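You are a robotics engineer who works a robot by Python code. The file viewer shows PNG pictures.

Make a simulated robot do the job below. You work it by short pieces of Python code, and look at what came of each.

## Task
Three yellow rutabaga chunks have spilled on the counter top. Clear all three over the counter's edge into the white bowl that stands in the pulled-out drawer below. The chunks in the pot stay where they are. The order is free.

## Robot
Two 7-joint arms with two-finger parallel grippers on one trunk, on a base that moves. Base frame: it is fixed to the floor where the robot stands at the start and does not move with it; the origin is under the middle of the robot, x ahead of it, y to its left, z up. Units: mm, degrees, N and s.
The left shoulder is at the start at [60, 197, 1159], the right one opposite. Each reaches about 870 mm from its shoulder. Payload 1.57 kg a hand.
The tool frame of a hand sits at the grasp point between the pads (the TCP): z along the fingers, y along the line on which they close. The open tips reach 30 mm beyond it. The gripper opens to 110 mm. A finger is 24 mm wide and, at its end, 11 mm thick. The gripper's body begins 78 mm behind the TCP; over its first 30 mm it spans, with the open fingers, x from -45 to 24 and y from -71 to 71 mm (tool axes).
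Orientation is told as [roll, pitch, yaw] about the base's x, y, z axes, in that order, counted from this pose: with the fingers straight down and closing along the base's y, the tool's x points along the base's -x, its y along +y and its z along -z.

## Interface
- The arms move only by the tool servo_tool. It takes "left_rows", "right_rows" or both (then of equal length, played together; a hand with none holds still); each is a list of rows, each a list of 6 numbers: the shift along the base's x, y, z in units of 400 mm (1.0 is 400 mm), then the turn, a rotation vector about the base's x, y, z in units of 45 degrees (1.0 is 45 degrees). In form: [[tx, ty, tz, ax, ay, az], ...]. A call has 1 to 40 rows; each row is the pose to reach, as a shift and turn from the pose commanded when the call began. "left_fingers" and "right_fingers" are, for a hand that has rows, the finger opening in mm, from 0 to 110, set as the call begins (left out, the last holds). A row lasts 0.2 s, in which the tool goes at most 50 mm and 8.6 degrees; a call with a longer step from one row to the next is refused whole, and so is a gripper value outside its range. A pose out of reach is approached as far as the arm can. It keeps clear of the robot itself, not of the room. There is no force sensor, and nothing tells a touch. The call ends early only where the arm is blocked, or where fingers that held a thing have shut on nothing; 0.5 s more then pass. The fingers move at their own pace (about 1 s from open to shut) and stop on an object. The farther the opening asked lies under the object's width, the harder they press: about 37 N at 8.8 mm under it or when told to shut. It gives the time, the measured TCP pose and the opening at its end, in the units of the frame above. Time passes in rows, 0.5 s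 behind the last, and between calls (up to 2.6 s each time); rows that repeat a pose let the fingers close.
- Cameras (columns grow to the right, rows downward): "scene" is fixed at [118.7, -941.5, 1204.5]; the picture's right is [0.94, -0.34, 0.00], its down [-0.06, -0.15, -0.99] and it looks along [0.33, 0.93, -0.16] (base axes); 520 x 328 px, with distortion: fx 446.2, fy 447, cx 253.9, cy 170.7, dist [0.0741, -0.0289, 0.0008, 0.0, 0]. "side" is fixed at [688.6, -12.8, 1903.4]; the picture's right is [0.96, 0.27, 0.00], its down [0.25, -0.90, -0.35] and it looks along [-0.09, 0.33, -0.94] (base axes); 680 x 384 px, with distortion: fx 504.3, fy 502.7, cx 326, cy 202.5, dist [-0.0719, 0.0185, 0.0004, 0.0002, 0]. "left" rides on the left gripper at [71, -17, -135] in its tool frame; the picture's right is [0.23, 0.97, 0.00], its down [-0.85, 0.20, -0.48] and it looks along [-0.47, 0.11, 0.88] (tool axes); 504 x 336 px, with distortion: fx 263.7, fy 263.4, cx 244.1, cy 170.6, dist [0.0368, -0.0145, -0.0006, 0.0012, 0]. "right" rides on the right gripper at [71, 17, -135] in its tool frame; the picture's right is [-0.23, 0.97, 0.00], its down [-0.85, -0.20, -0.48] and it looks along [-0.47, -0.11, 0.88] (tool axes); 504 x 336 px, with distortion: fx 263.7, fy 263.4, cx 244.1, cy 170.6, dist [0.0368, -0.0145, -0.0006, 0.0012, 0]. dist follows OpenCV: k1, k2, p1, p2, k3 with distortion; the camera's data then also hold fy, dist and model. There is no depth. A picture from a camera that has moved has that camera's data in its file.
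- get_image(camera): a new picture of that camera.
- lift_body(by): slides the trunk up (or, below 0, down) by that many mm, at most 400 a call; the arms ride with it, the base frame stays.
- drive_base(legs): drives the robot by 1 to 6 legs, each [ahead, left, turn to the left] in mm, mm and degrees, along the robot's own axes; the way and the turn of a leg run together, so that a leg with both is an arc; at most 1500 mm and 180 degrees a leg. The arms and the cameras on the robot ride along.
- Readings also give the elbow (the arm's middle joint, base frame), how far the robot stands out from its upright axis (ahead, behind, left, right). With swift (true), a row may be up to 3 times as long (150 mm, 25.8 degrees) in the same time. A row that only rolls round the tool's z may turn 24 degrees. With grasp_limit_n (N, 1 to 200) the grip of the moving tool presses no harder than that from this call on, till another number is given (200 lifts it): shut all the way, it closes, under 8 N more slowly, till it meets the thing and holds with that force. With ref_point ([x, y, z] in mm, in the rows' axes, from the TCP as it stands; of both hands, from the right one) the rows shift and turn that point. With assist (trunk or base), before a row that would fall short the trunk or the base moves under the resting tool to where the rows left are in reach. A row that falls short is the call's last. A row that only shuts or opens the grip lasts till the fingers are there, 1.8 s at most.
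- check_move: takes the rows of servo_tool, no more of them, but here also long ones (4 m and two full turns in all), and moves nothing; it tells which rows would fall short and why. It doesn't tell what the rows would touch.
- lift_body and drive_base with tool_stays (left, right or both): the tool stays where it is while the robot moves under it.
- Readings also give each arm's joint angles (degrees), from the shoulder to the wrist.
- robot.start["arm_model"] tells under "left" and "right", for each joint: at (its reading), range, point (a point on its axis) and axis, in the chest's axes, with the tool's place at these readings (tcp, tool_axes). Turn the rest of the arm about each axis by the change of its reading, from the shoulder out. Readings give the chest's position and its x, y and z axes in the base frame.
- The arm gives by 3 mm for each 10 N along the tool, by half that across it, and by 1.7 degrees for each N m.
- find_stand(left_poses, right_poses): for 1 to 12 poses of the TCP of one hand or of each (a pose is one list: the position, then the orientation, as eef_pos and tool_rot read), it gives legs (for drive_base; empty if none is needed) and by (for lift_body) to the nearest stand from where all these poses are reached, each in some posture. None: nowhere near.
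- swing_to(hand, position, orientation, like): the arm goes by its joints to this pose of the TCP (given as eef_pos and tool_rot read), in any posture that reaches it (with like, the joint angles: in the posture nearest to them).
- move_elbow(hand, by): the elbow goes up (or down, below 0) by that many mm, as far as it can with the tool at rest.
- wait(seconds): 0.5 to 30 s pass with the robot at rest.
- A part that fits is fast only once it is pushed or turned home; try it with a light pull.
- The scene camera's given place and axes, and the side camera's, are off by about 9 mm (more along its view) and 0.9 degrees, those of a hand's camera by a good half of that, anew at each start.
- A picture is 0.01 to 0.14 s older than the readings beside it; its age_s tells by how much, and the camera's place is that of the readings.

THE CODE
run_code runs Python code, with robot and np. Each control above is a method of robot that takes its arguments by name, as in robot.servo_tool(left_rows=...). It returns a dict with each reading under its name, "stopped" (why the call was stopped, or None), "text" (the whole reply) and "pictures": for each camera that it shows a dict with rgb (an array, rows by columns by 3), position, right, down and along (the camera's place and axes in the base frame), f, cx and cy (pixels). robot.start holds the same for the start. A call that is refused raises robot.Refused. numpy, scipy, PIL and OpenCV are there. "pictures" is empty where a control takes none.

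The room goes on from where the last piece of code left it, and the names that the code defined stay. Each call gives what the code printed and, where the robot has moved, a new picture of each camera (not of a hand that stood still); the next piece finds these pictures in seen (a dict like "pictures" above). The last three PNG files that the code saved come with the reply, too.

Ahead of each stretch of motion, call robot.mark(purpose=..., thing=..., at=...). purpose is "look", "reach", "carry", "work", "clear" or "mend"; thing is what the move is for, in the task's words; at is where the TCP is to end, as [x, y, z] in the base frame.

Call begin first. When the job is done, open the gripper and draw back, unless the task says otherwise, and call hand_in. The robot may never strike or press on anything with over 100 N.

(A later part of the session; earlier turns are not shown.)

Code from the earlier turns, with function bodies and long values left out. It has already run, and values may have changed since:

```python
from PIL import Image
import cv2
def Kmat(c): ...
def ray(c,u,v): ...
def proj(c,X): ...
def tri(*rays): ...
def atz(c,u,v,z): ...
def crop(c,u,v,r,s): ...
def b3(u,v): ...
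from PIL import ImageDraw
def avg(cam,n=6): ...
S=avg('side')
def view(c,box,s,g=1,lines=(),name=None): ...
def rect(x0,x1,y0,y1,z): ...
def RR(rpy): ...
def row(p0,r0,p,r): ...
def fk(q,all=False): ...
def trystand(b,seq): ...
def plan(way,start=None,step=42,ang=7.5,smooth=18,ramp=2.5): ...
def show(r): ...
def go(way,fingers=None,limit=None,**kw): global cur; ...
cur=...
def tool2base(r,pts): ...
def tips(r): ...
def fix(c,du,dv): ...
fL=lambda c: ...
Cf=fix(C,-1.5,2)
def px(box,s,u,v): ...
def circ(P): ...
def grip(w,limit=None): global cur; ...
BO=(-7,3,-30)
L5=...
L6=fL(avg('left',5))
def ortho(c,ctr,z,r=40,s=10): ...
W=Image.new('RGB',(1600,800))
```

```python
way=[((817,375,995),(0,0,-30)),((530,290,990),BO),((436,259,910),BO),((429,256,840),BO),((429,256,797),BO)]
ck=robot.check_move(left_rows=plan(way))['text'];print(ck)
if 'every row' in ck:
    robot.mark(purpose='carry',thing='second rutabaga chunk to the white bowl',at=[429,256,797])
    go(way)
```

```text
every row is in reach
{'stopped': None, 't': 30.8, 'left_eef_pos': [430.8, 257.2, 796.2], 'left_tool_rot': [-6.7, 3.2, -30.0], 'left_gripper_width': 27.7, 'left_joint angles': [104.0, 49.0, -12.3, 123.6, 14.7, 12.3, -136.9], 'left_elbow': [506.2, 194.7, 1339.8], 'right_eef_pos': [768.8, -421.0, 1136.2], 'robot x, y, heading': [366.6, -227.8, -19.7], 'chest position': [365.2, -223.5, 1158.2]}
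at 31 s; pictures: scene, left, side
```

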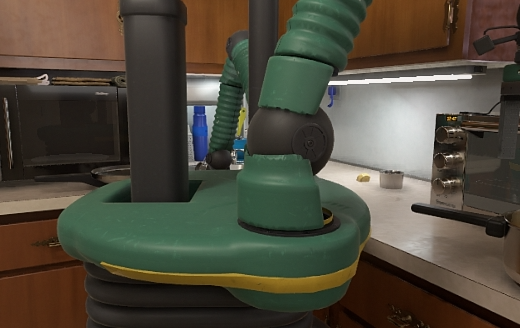

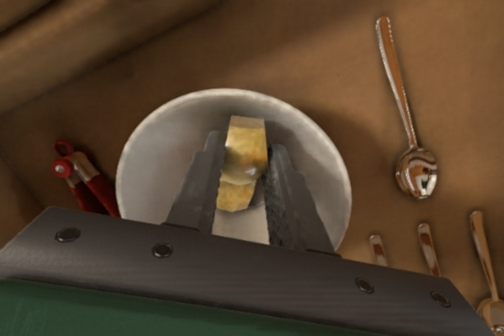

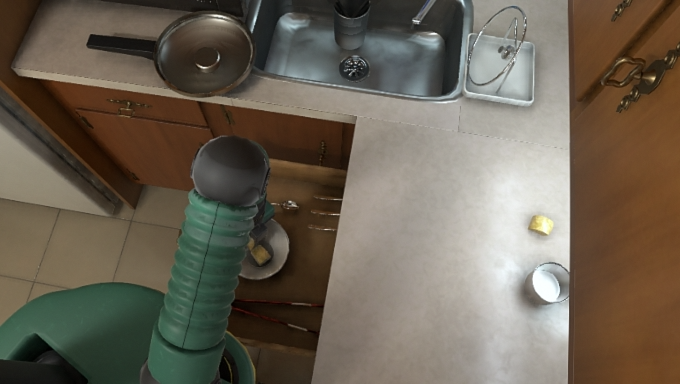

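```python
robot.mark(purpose='clear',thing='second rutabaga chunk',at=[430,257,797])
grip(44)
L7=fL(robot.get_image(camera='left')['pictures']['left']);view(L7,(0,0,504,336),2,1,[],'a.png')
GB=(0,-45,-3)
way=[((437,261,900),BO),((510,295,1005),(-4,-3,-25)),((800,385,1015),(0,-36,-8)),((975,414,995),GB)]
ck=robot.check_move(left_rows=plan(way+[((1016,413,945),GB)]))['text'];print(ck)
if 'every row' in ck:
    robot.mark(purpose='reach',thing='third spilled rutabaga chunk',at=[1016,413,945])
    go(way,fingers=58)
```

```text
{'stopped': None, 't': 31.4, 'left_eef_pos': [431.3, 256.9, 795.8], 'left_tool_rot': [-6.7, 3.2, -30.0], 'left_gripper_width': 44.0, 'left_joint angles': [103.8, 49.1, -12.4, 123.6, 14.7, 12.2, -136.8], 'left_elbow': [506.6, 194.2, 1334.2], 'right_eef_pos': [768.8, -421.0, 1136.2], 'robot x, y, heading': [366.6, -227.8, -19.7], 'chest position': [365.2, -223.5, 1158.2]}
every row is in reach
{'stopped': None, 't': 36.4, 'left_eef_pos': [975.4, 413.3, 996.4], 'left_tool_rot': [0.0, -45.0, -3.2], 'left_gripper_width': 57.7, 'left_joint angles': [76.6, 59.4, 0.0, 59.1, 53.7, 49.6, -92.2], 'left_elbow': [642.4, 177.7, 1290.1], 'right_eef_pos': [769.3, -421.1, 1136.1], 'robot x, y, heading': [366.6, -227.8, -19.7], 'chest position': [367.4, -222.6, 1158.1]}
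at 36 s; pictures: scene, left, side, a.png
```

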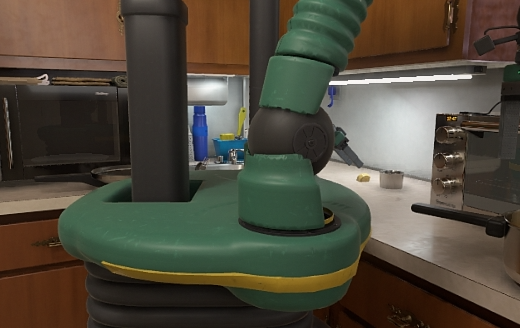

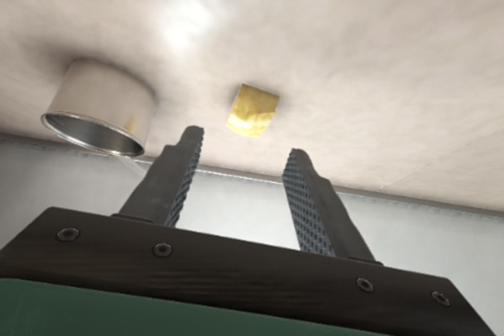

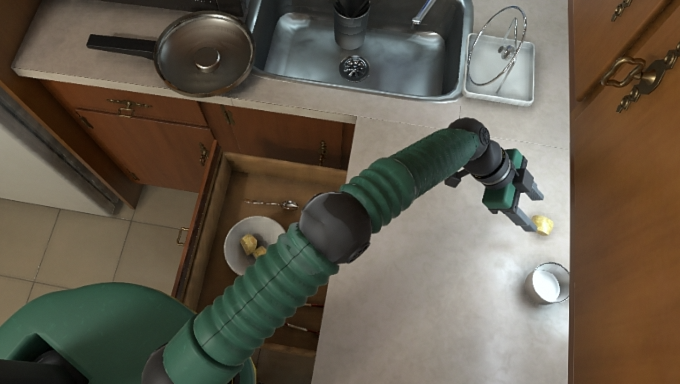

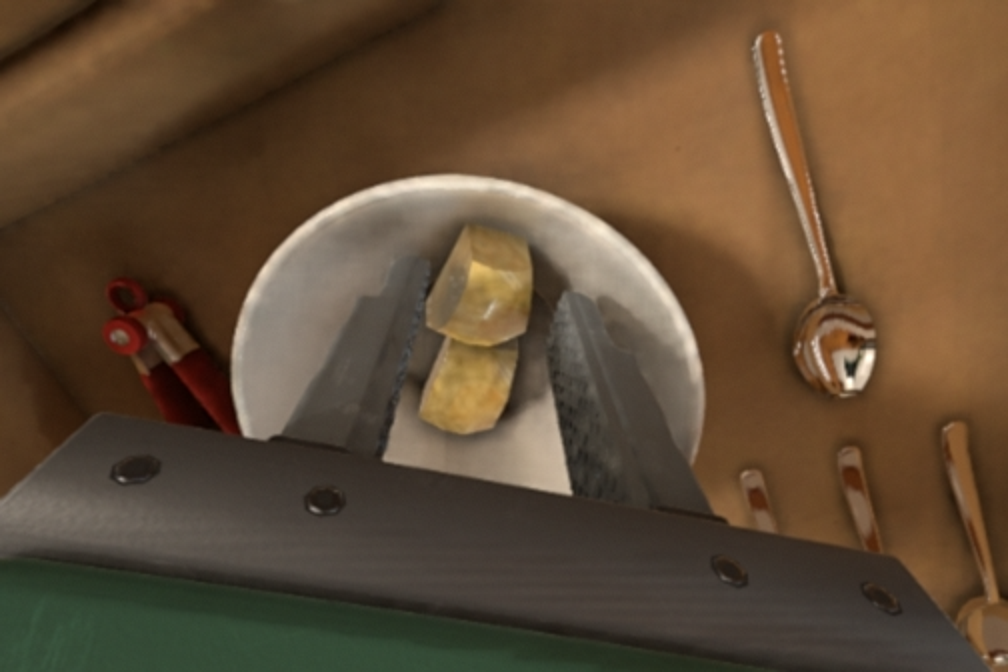

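```python
L8=fL(avg('left',5));C8=fix(avg('scene',4),-1.5,2);S8=avg('side',4)
print(tri(ray(L8,252,110),ray(Cf,*b3(1090,532))),tri(ray(L8,252,110),ray(S,*b3(1622,675))))
print([atz(L8,*p,913) for p in [(243,83),(279,96)]])
print(tri(ray(L8,243,83),ray(S,*px((521,205),12,565-480,290))))
view(L8,(170,60,330,190),8,1,tips(cur),'a.png')
W=Image.new('RGB',(1600,800));W.paste(view(C8,(320,125,400,205),10,1,tips(cur)),(0,0));W.paste(view(S8,(490,170,570,250),10,1,tips(cur)),(800,0));W.save('b.png')
```

```text
(array([1026.3,  412.4,  926.4]), [2.4, 2.4]) (array([1033. ,  411.2,  918.4]), [2.3, 2.3])
[array([1007.8,  401.5,  913. ]), array([1014.9,  432.1,  913. ])]
(array([1011.6,  399.4,  908.6]), [2.4, 2.4])
at 36 s; pictures: a.png, b.png
```

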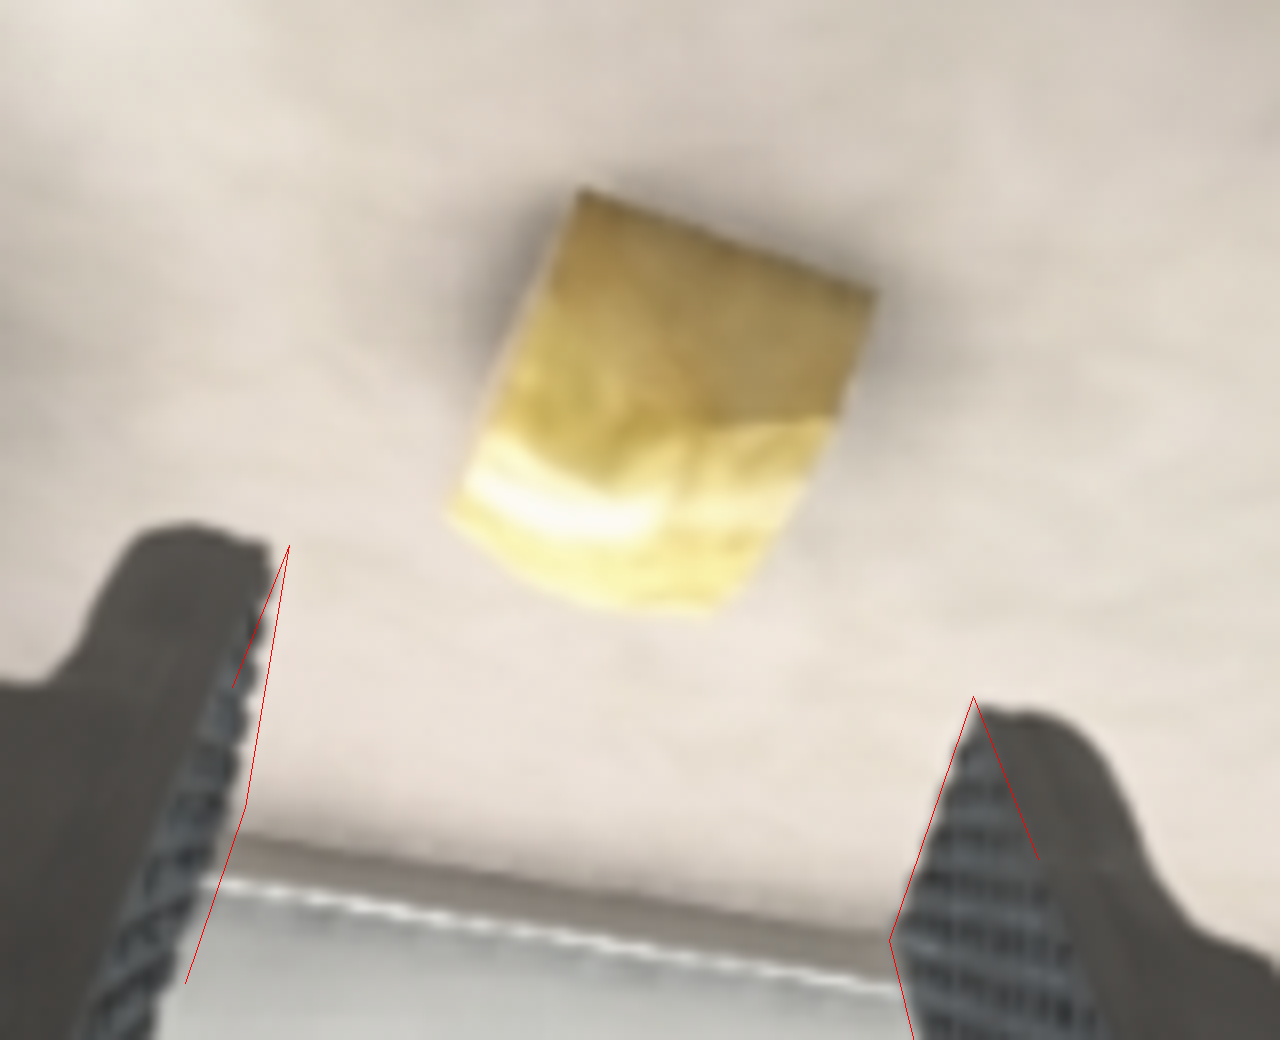

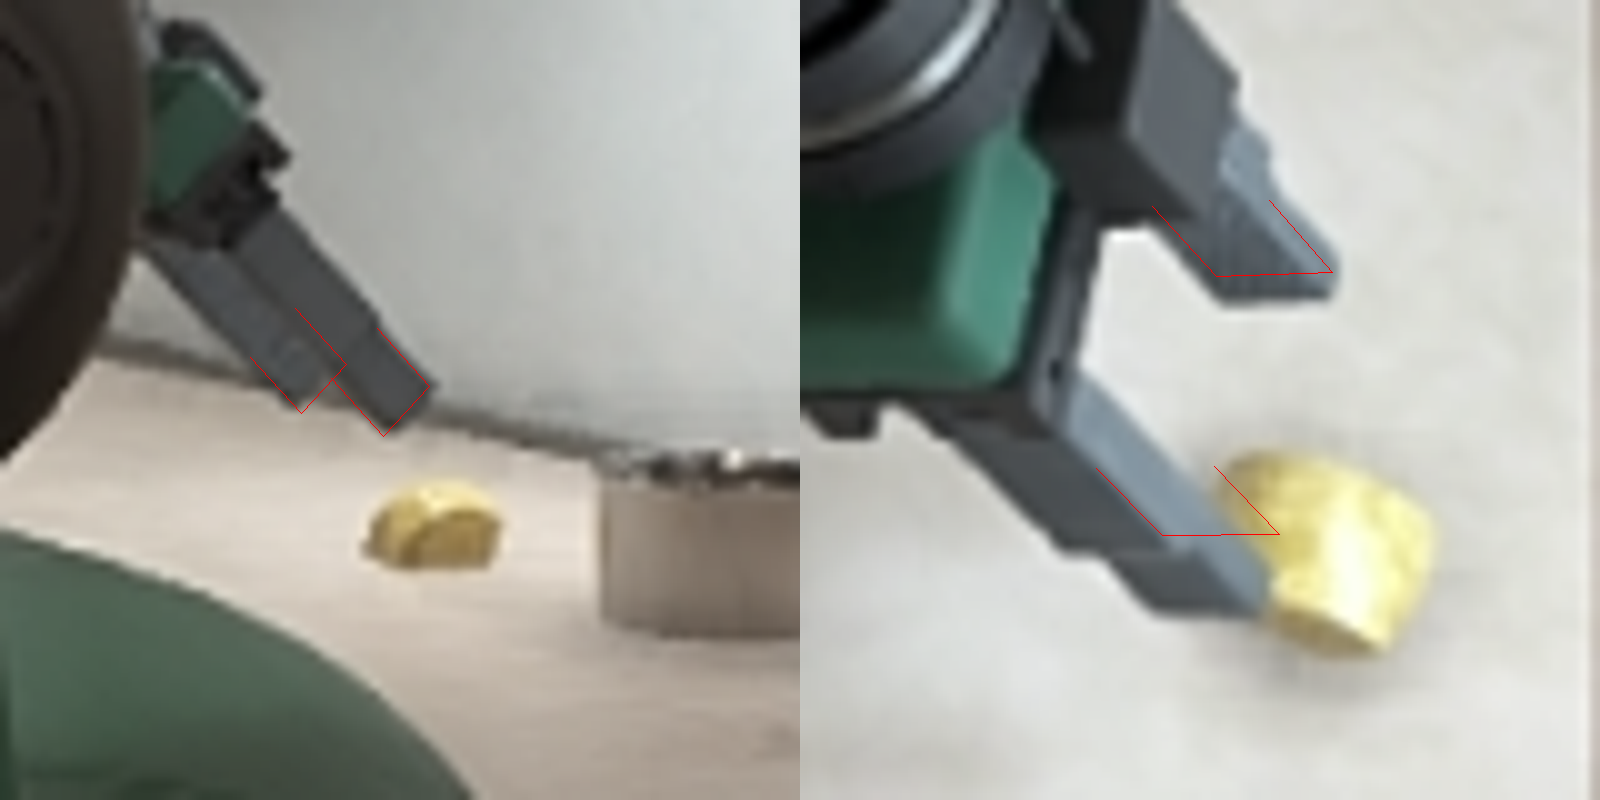

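```python
GB=(0,-45,-6)
way=[((1016,414.5,946),GB)]
ck=robot.check_move(left_rows=plan(way,step=28))['text'];print(ck)
if 'every row' in ck:
    robot.mark(purpose='reach',thing='third spilled rutabaga chunk',at=[1016,414,946])
    go(way,step=28)
    if not cur['stopped'] and np.linalg.norm(np.array(cur['left_eef_pos'])-way[0][0])<4.5: grip(0,14)
    W=Image.new('RGB',(1600,800));W.paste(view(avg('scene',3),(320,125,400,205),10),(0,0));W.paste(view(avg('side',3),(490,170,570,250),10),(800,0));W.save('b.png')
```

```text
every row is in reach
{'stopped': None, 't': 37.8, 'left_eef_pos': [1014.8, 413.9, 944.8], 'left_tool_rot': [-0.2, -45.2, -5.7], 'left_gripper_width': 57.7, 'left_joint angles': [73.8, 72.9, -0.4, 41.7, 51.7, 52.0, -88.3], 'left_elbow': [667.7, 186.5, 1217.3], 'right_eef_pos': [769.3, -421.0, 1136.1], 'robot x, y, heading': [366.6, -227.8, -19.7], 'chest position': [367.6, -222.4, 1158.1]}
{'stopped': None, 't': 40.3, 'left_eef_pos': [1014.6, 413.8, 945.0], 'left_tool_rot': [0.2, -45.1, -5.9], 'left_gripper_width': 31.5, 'left_joint angles': [73.8, 73.0, -0.3, 41.6, 51.6, 51.9, -88.4], 'left_elbow': [667.7, 186.5, 1217.3], 'right_eef_pos': [769.0, -421.4, 1136.0], 'robot x, y, heading': [366.6, -227.8, -19.7], 'chest position': [367.1, -222.9, 1158.1]}
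at 40 s; pictures: scene, left, side, b.png
```

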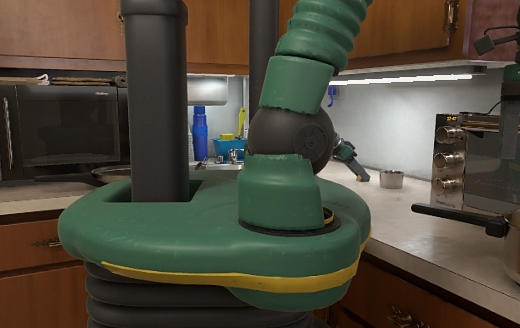

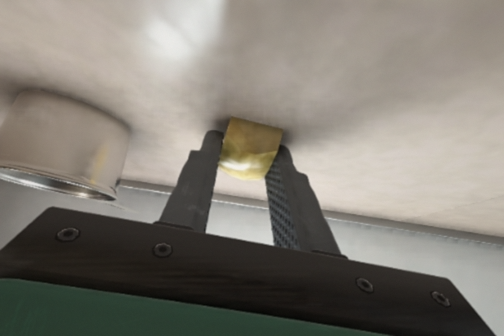

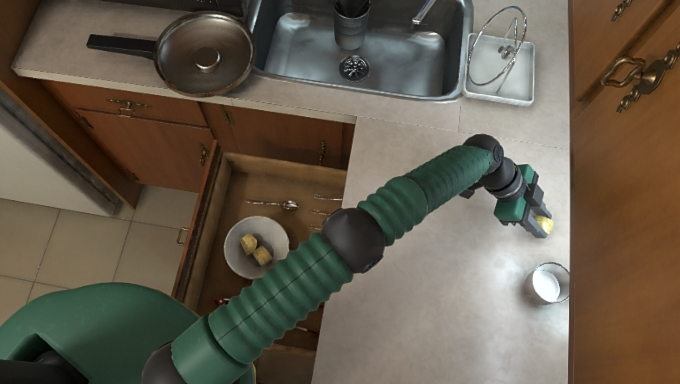

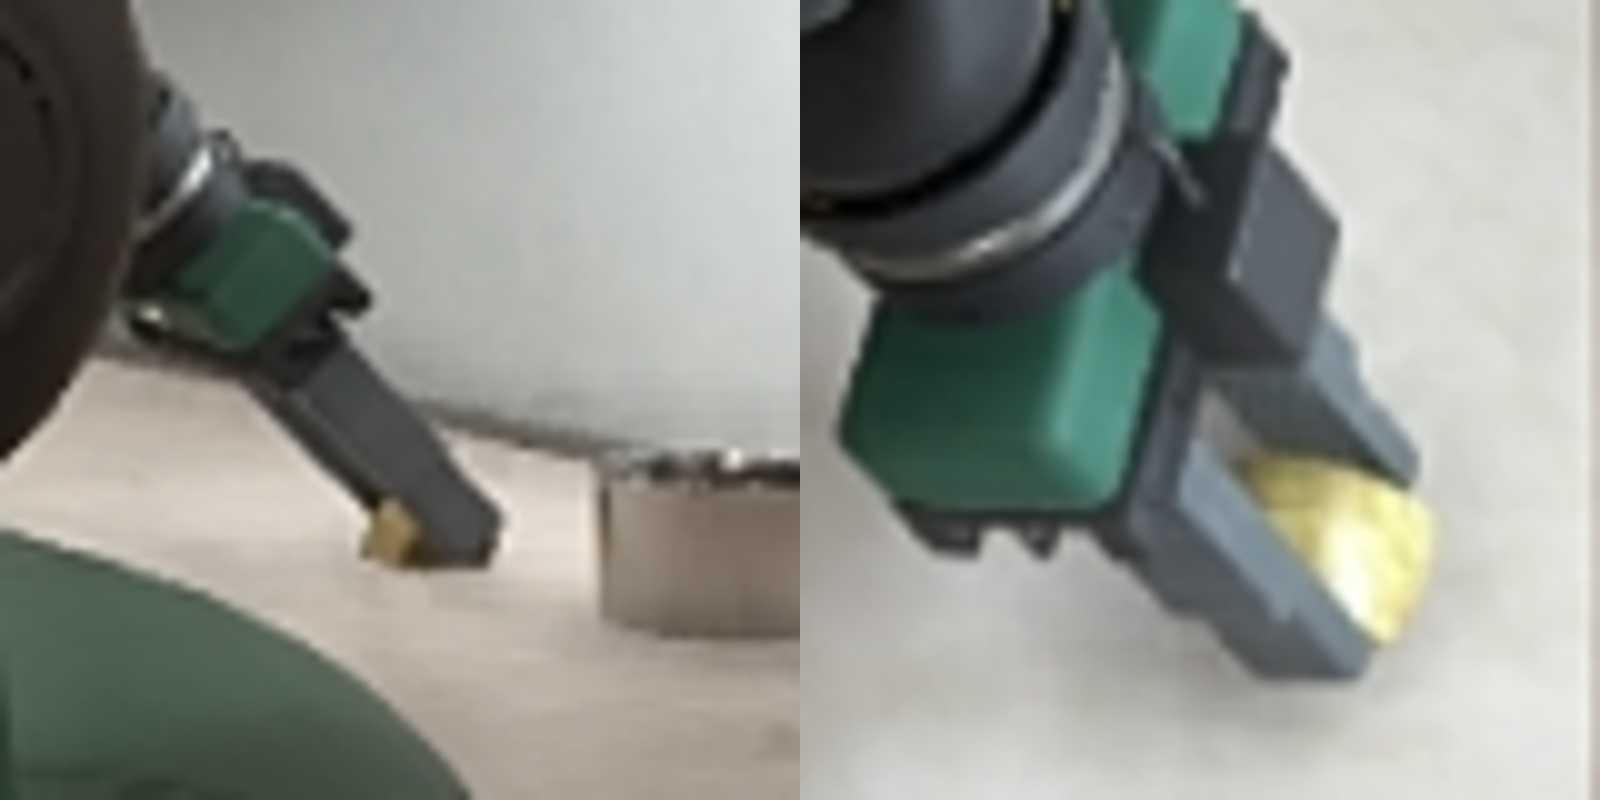

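```python
B3=(-7,-10,5)
way=[((1000,412,995),GB),((780,370,1005),(-2,-33,-2)),((540,290,995),B3),((470,264,915),B3),((466,262,850),B3),((466,262,805),B3)]
ck=robot.check_move(left_rows=plan(way))['text'];print(ck)
if 'every row' in ck:
    robot.mark(purpose='carry',thing='third rutabaga chunk to the white bowl',at=[466,262,805])
    go(way)
```

```text
every row is in reach
{'stopped': None, 't': 45.5, 'left_eef_pos': [465.3, 263.8, 805.7], 'left_tool_rot': [-7.5, -10.2, 5.0], 'left_gripper_width': 31.4, 'left_joint angles': [110.2, 48.9, -11.8, 119.6, 44.1, 27.3, -136.5], 'left_elbow': [480.7, 197.8, 1338.0], 'right_eef_pos': [766.9, -420.2, 1136.6], 'robot x, y, heading': [366.6, -227.8, -19.7], 'chest position': [366.2, -223.2, 1157.3]}
at 46 s; pictures: scene, left, side
```

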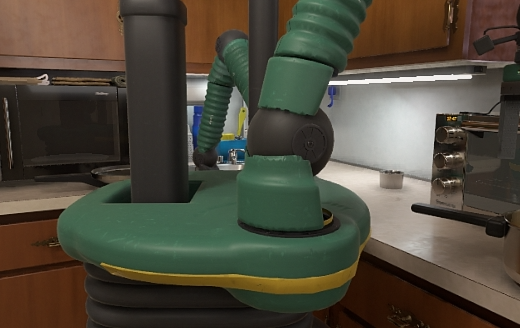

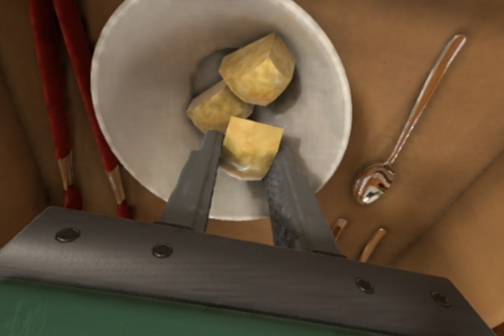

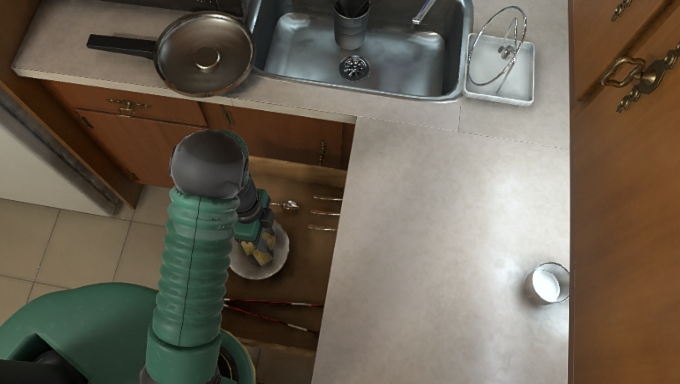

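```python
robot.mark(purpose='clear',thing='third rutabaga chunk and the white bowl',at=[455,280,1010])
grip(44)
go([((455,280,1010),B3)])
W=Image.new('RGB',(1600,800));W.paste(view(avg('left',3),(130,0,330,200),4),(0,0));W.paste(view(avg('side',3),(206,197,306,297),8),(800,0));W.save('b.png')
view(avg('right',2),(0,0,504,336),1,1,[],'a.png')
```

```text
{'stopped': None, 't': 46.2, 'left_eef_pos': [467.3, 263.1, 805.8], 'left_tool_rot': [-7.5, -10.2, 5.0], 'left_gripper_width': 43.8, 'left_joint angles': [110.1, 48.9, -11.8, 119.7, 44.1, 27.2, -136.4], 'left_elbow': [480.1, 200.1, 1336.6], 'right_eef_pos': [767.0, -420.1, 1136.5], 'robot x, y, heading': [366.6, -227.8, -19.7], 'chest position': [366.2, -223.2, 1157.3]}
{'stopped': None, 't': 48.3, 'left_eef_pos': [455.9, 278.6, 1013.1], 'left_tool_rot': [-6.6, -10.0, 5.1], 'left_gripper_width': 43.8, 'left_joint angles': [97.1, 19.0, -28.4, 117.6, 21.4, 55.9, -114.2], 'left_elbow': [500.5, 70.4, 1442.4], 'right_eef_pos': [767.1, -420.0, 1136.5], 'robot x, y, heading': [366.6, -227.8, -19.7], 'chest position': [366.2, -223.5, 1157.3]}
at 48 s; pictures: scene, left, side, b.png, a.png
```

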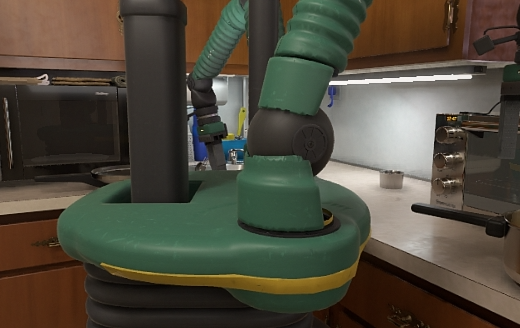

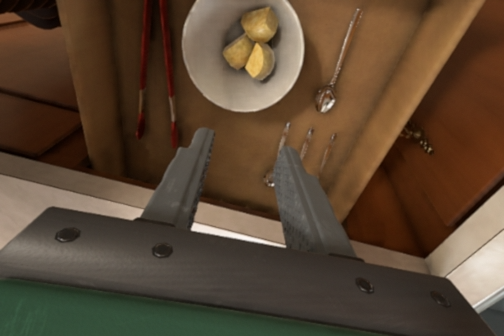

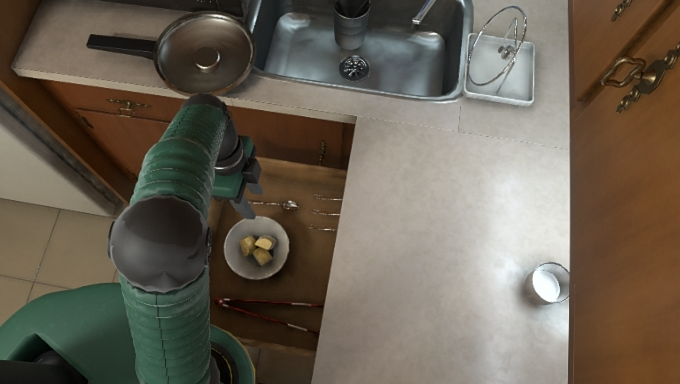

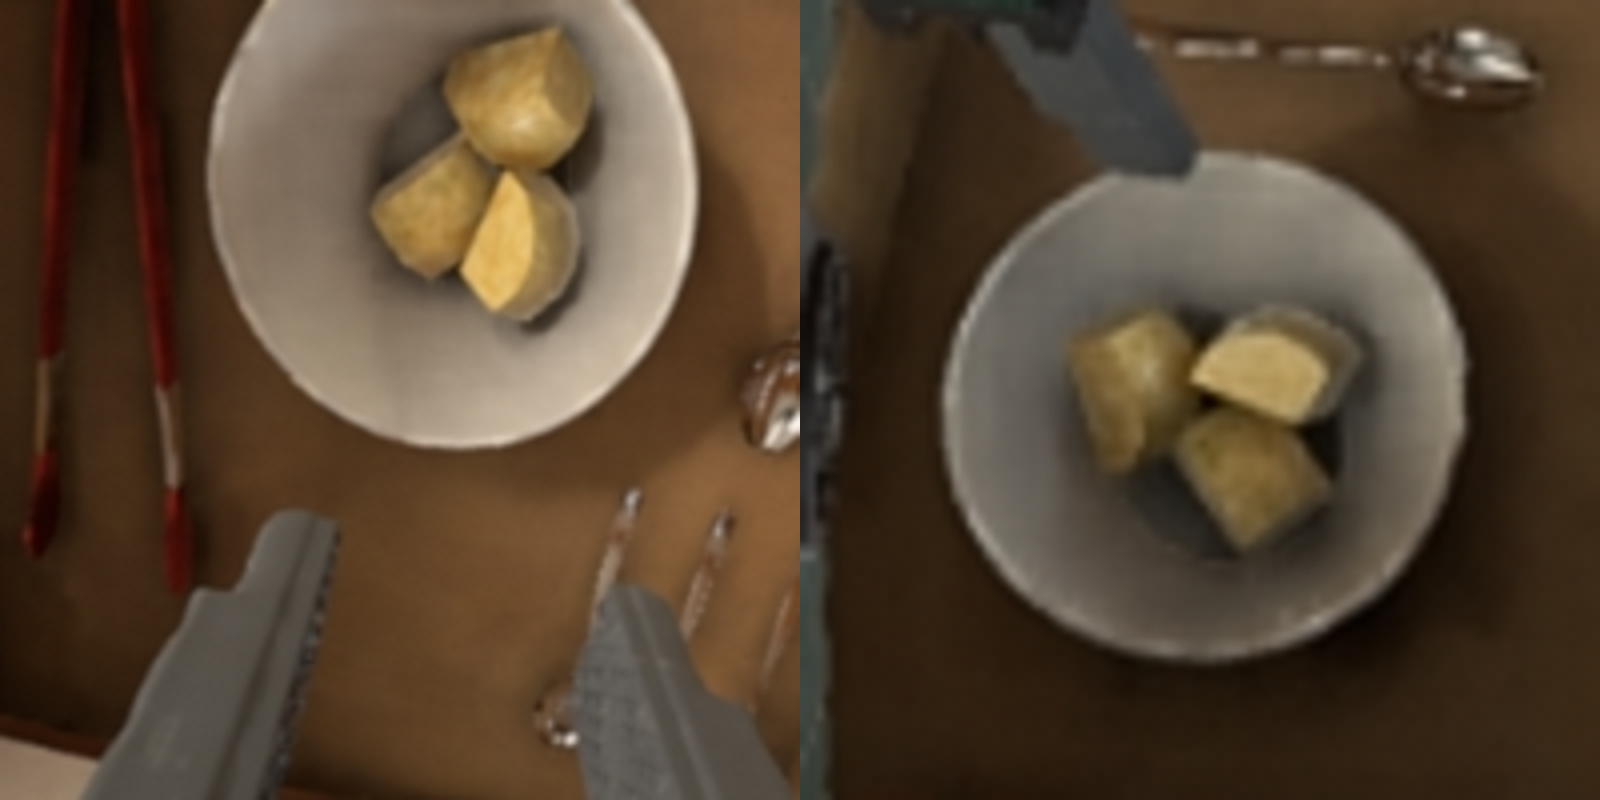

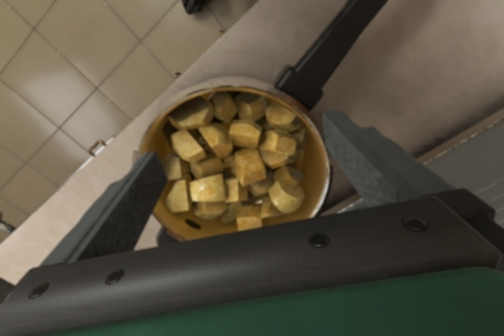

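Request:
hand_in()

```text
Handed in.
```

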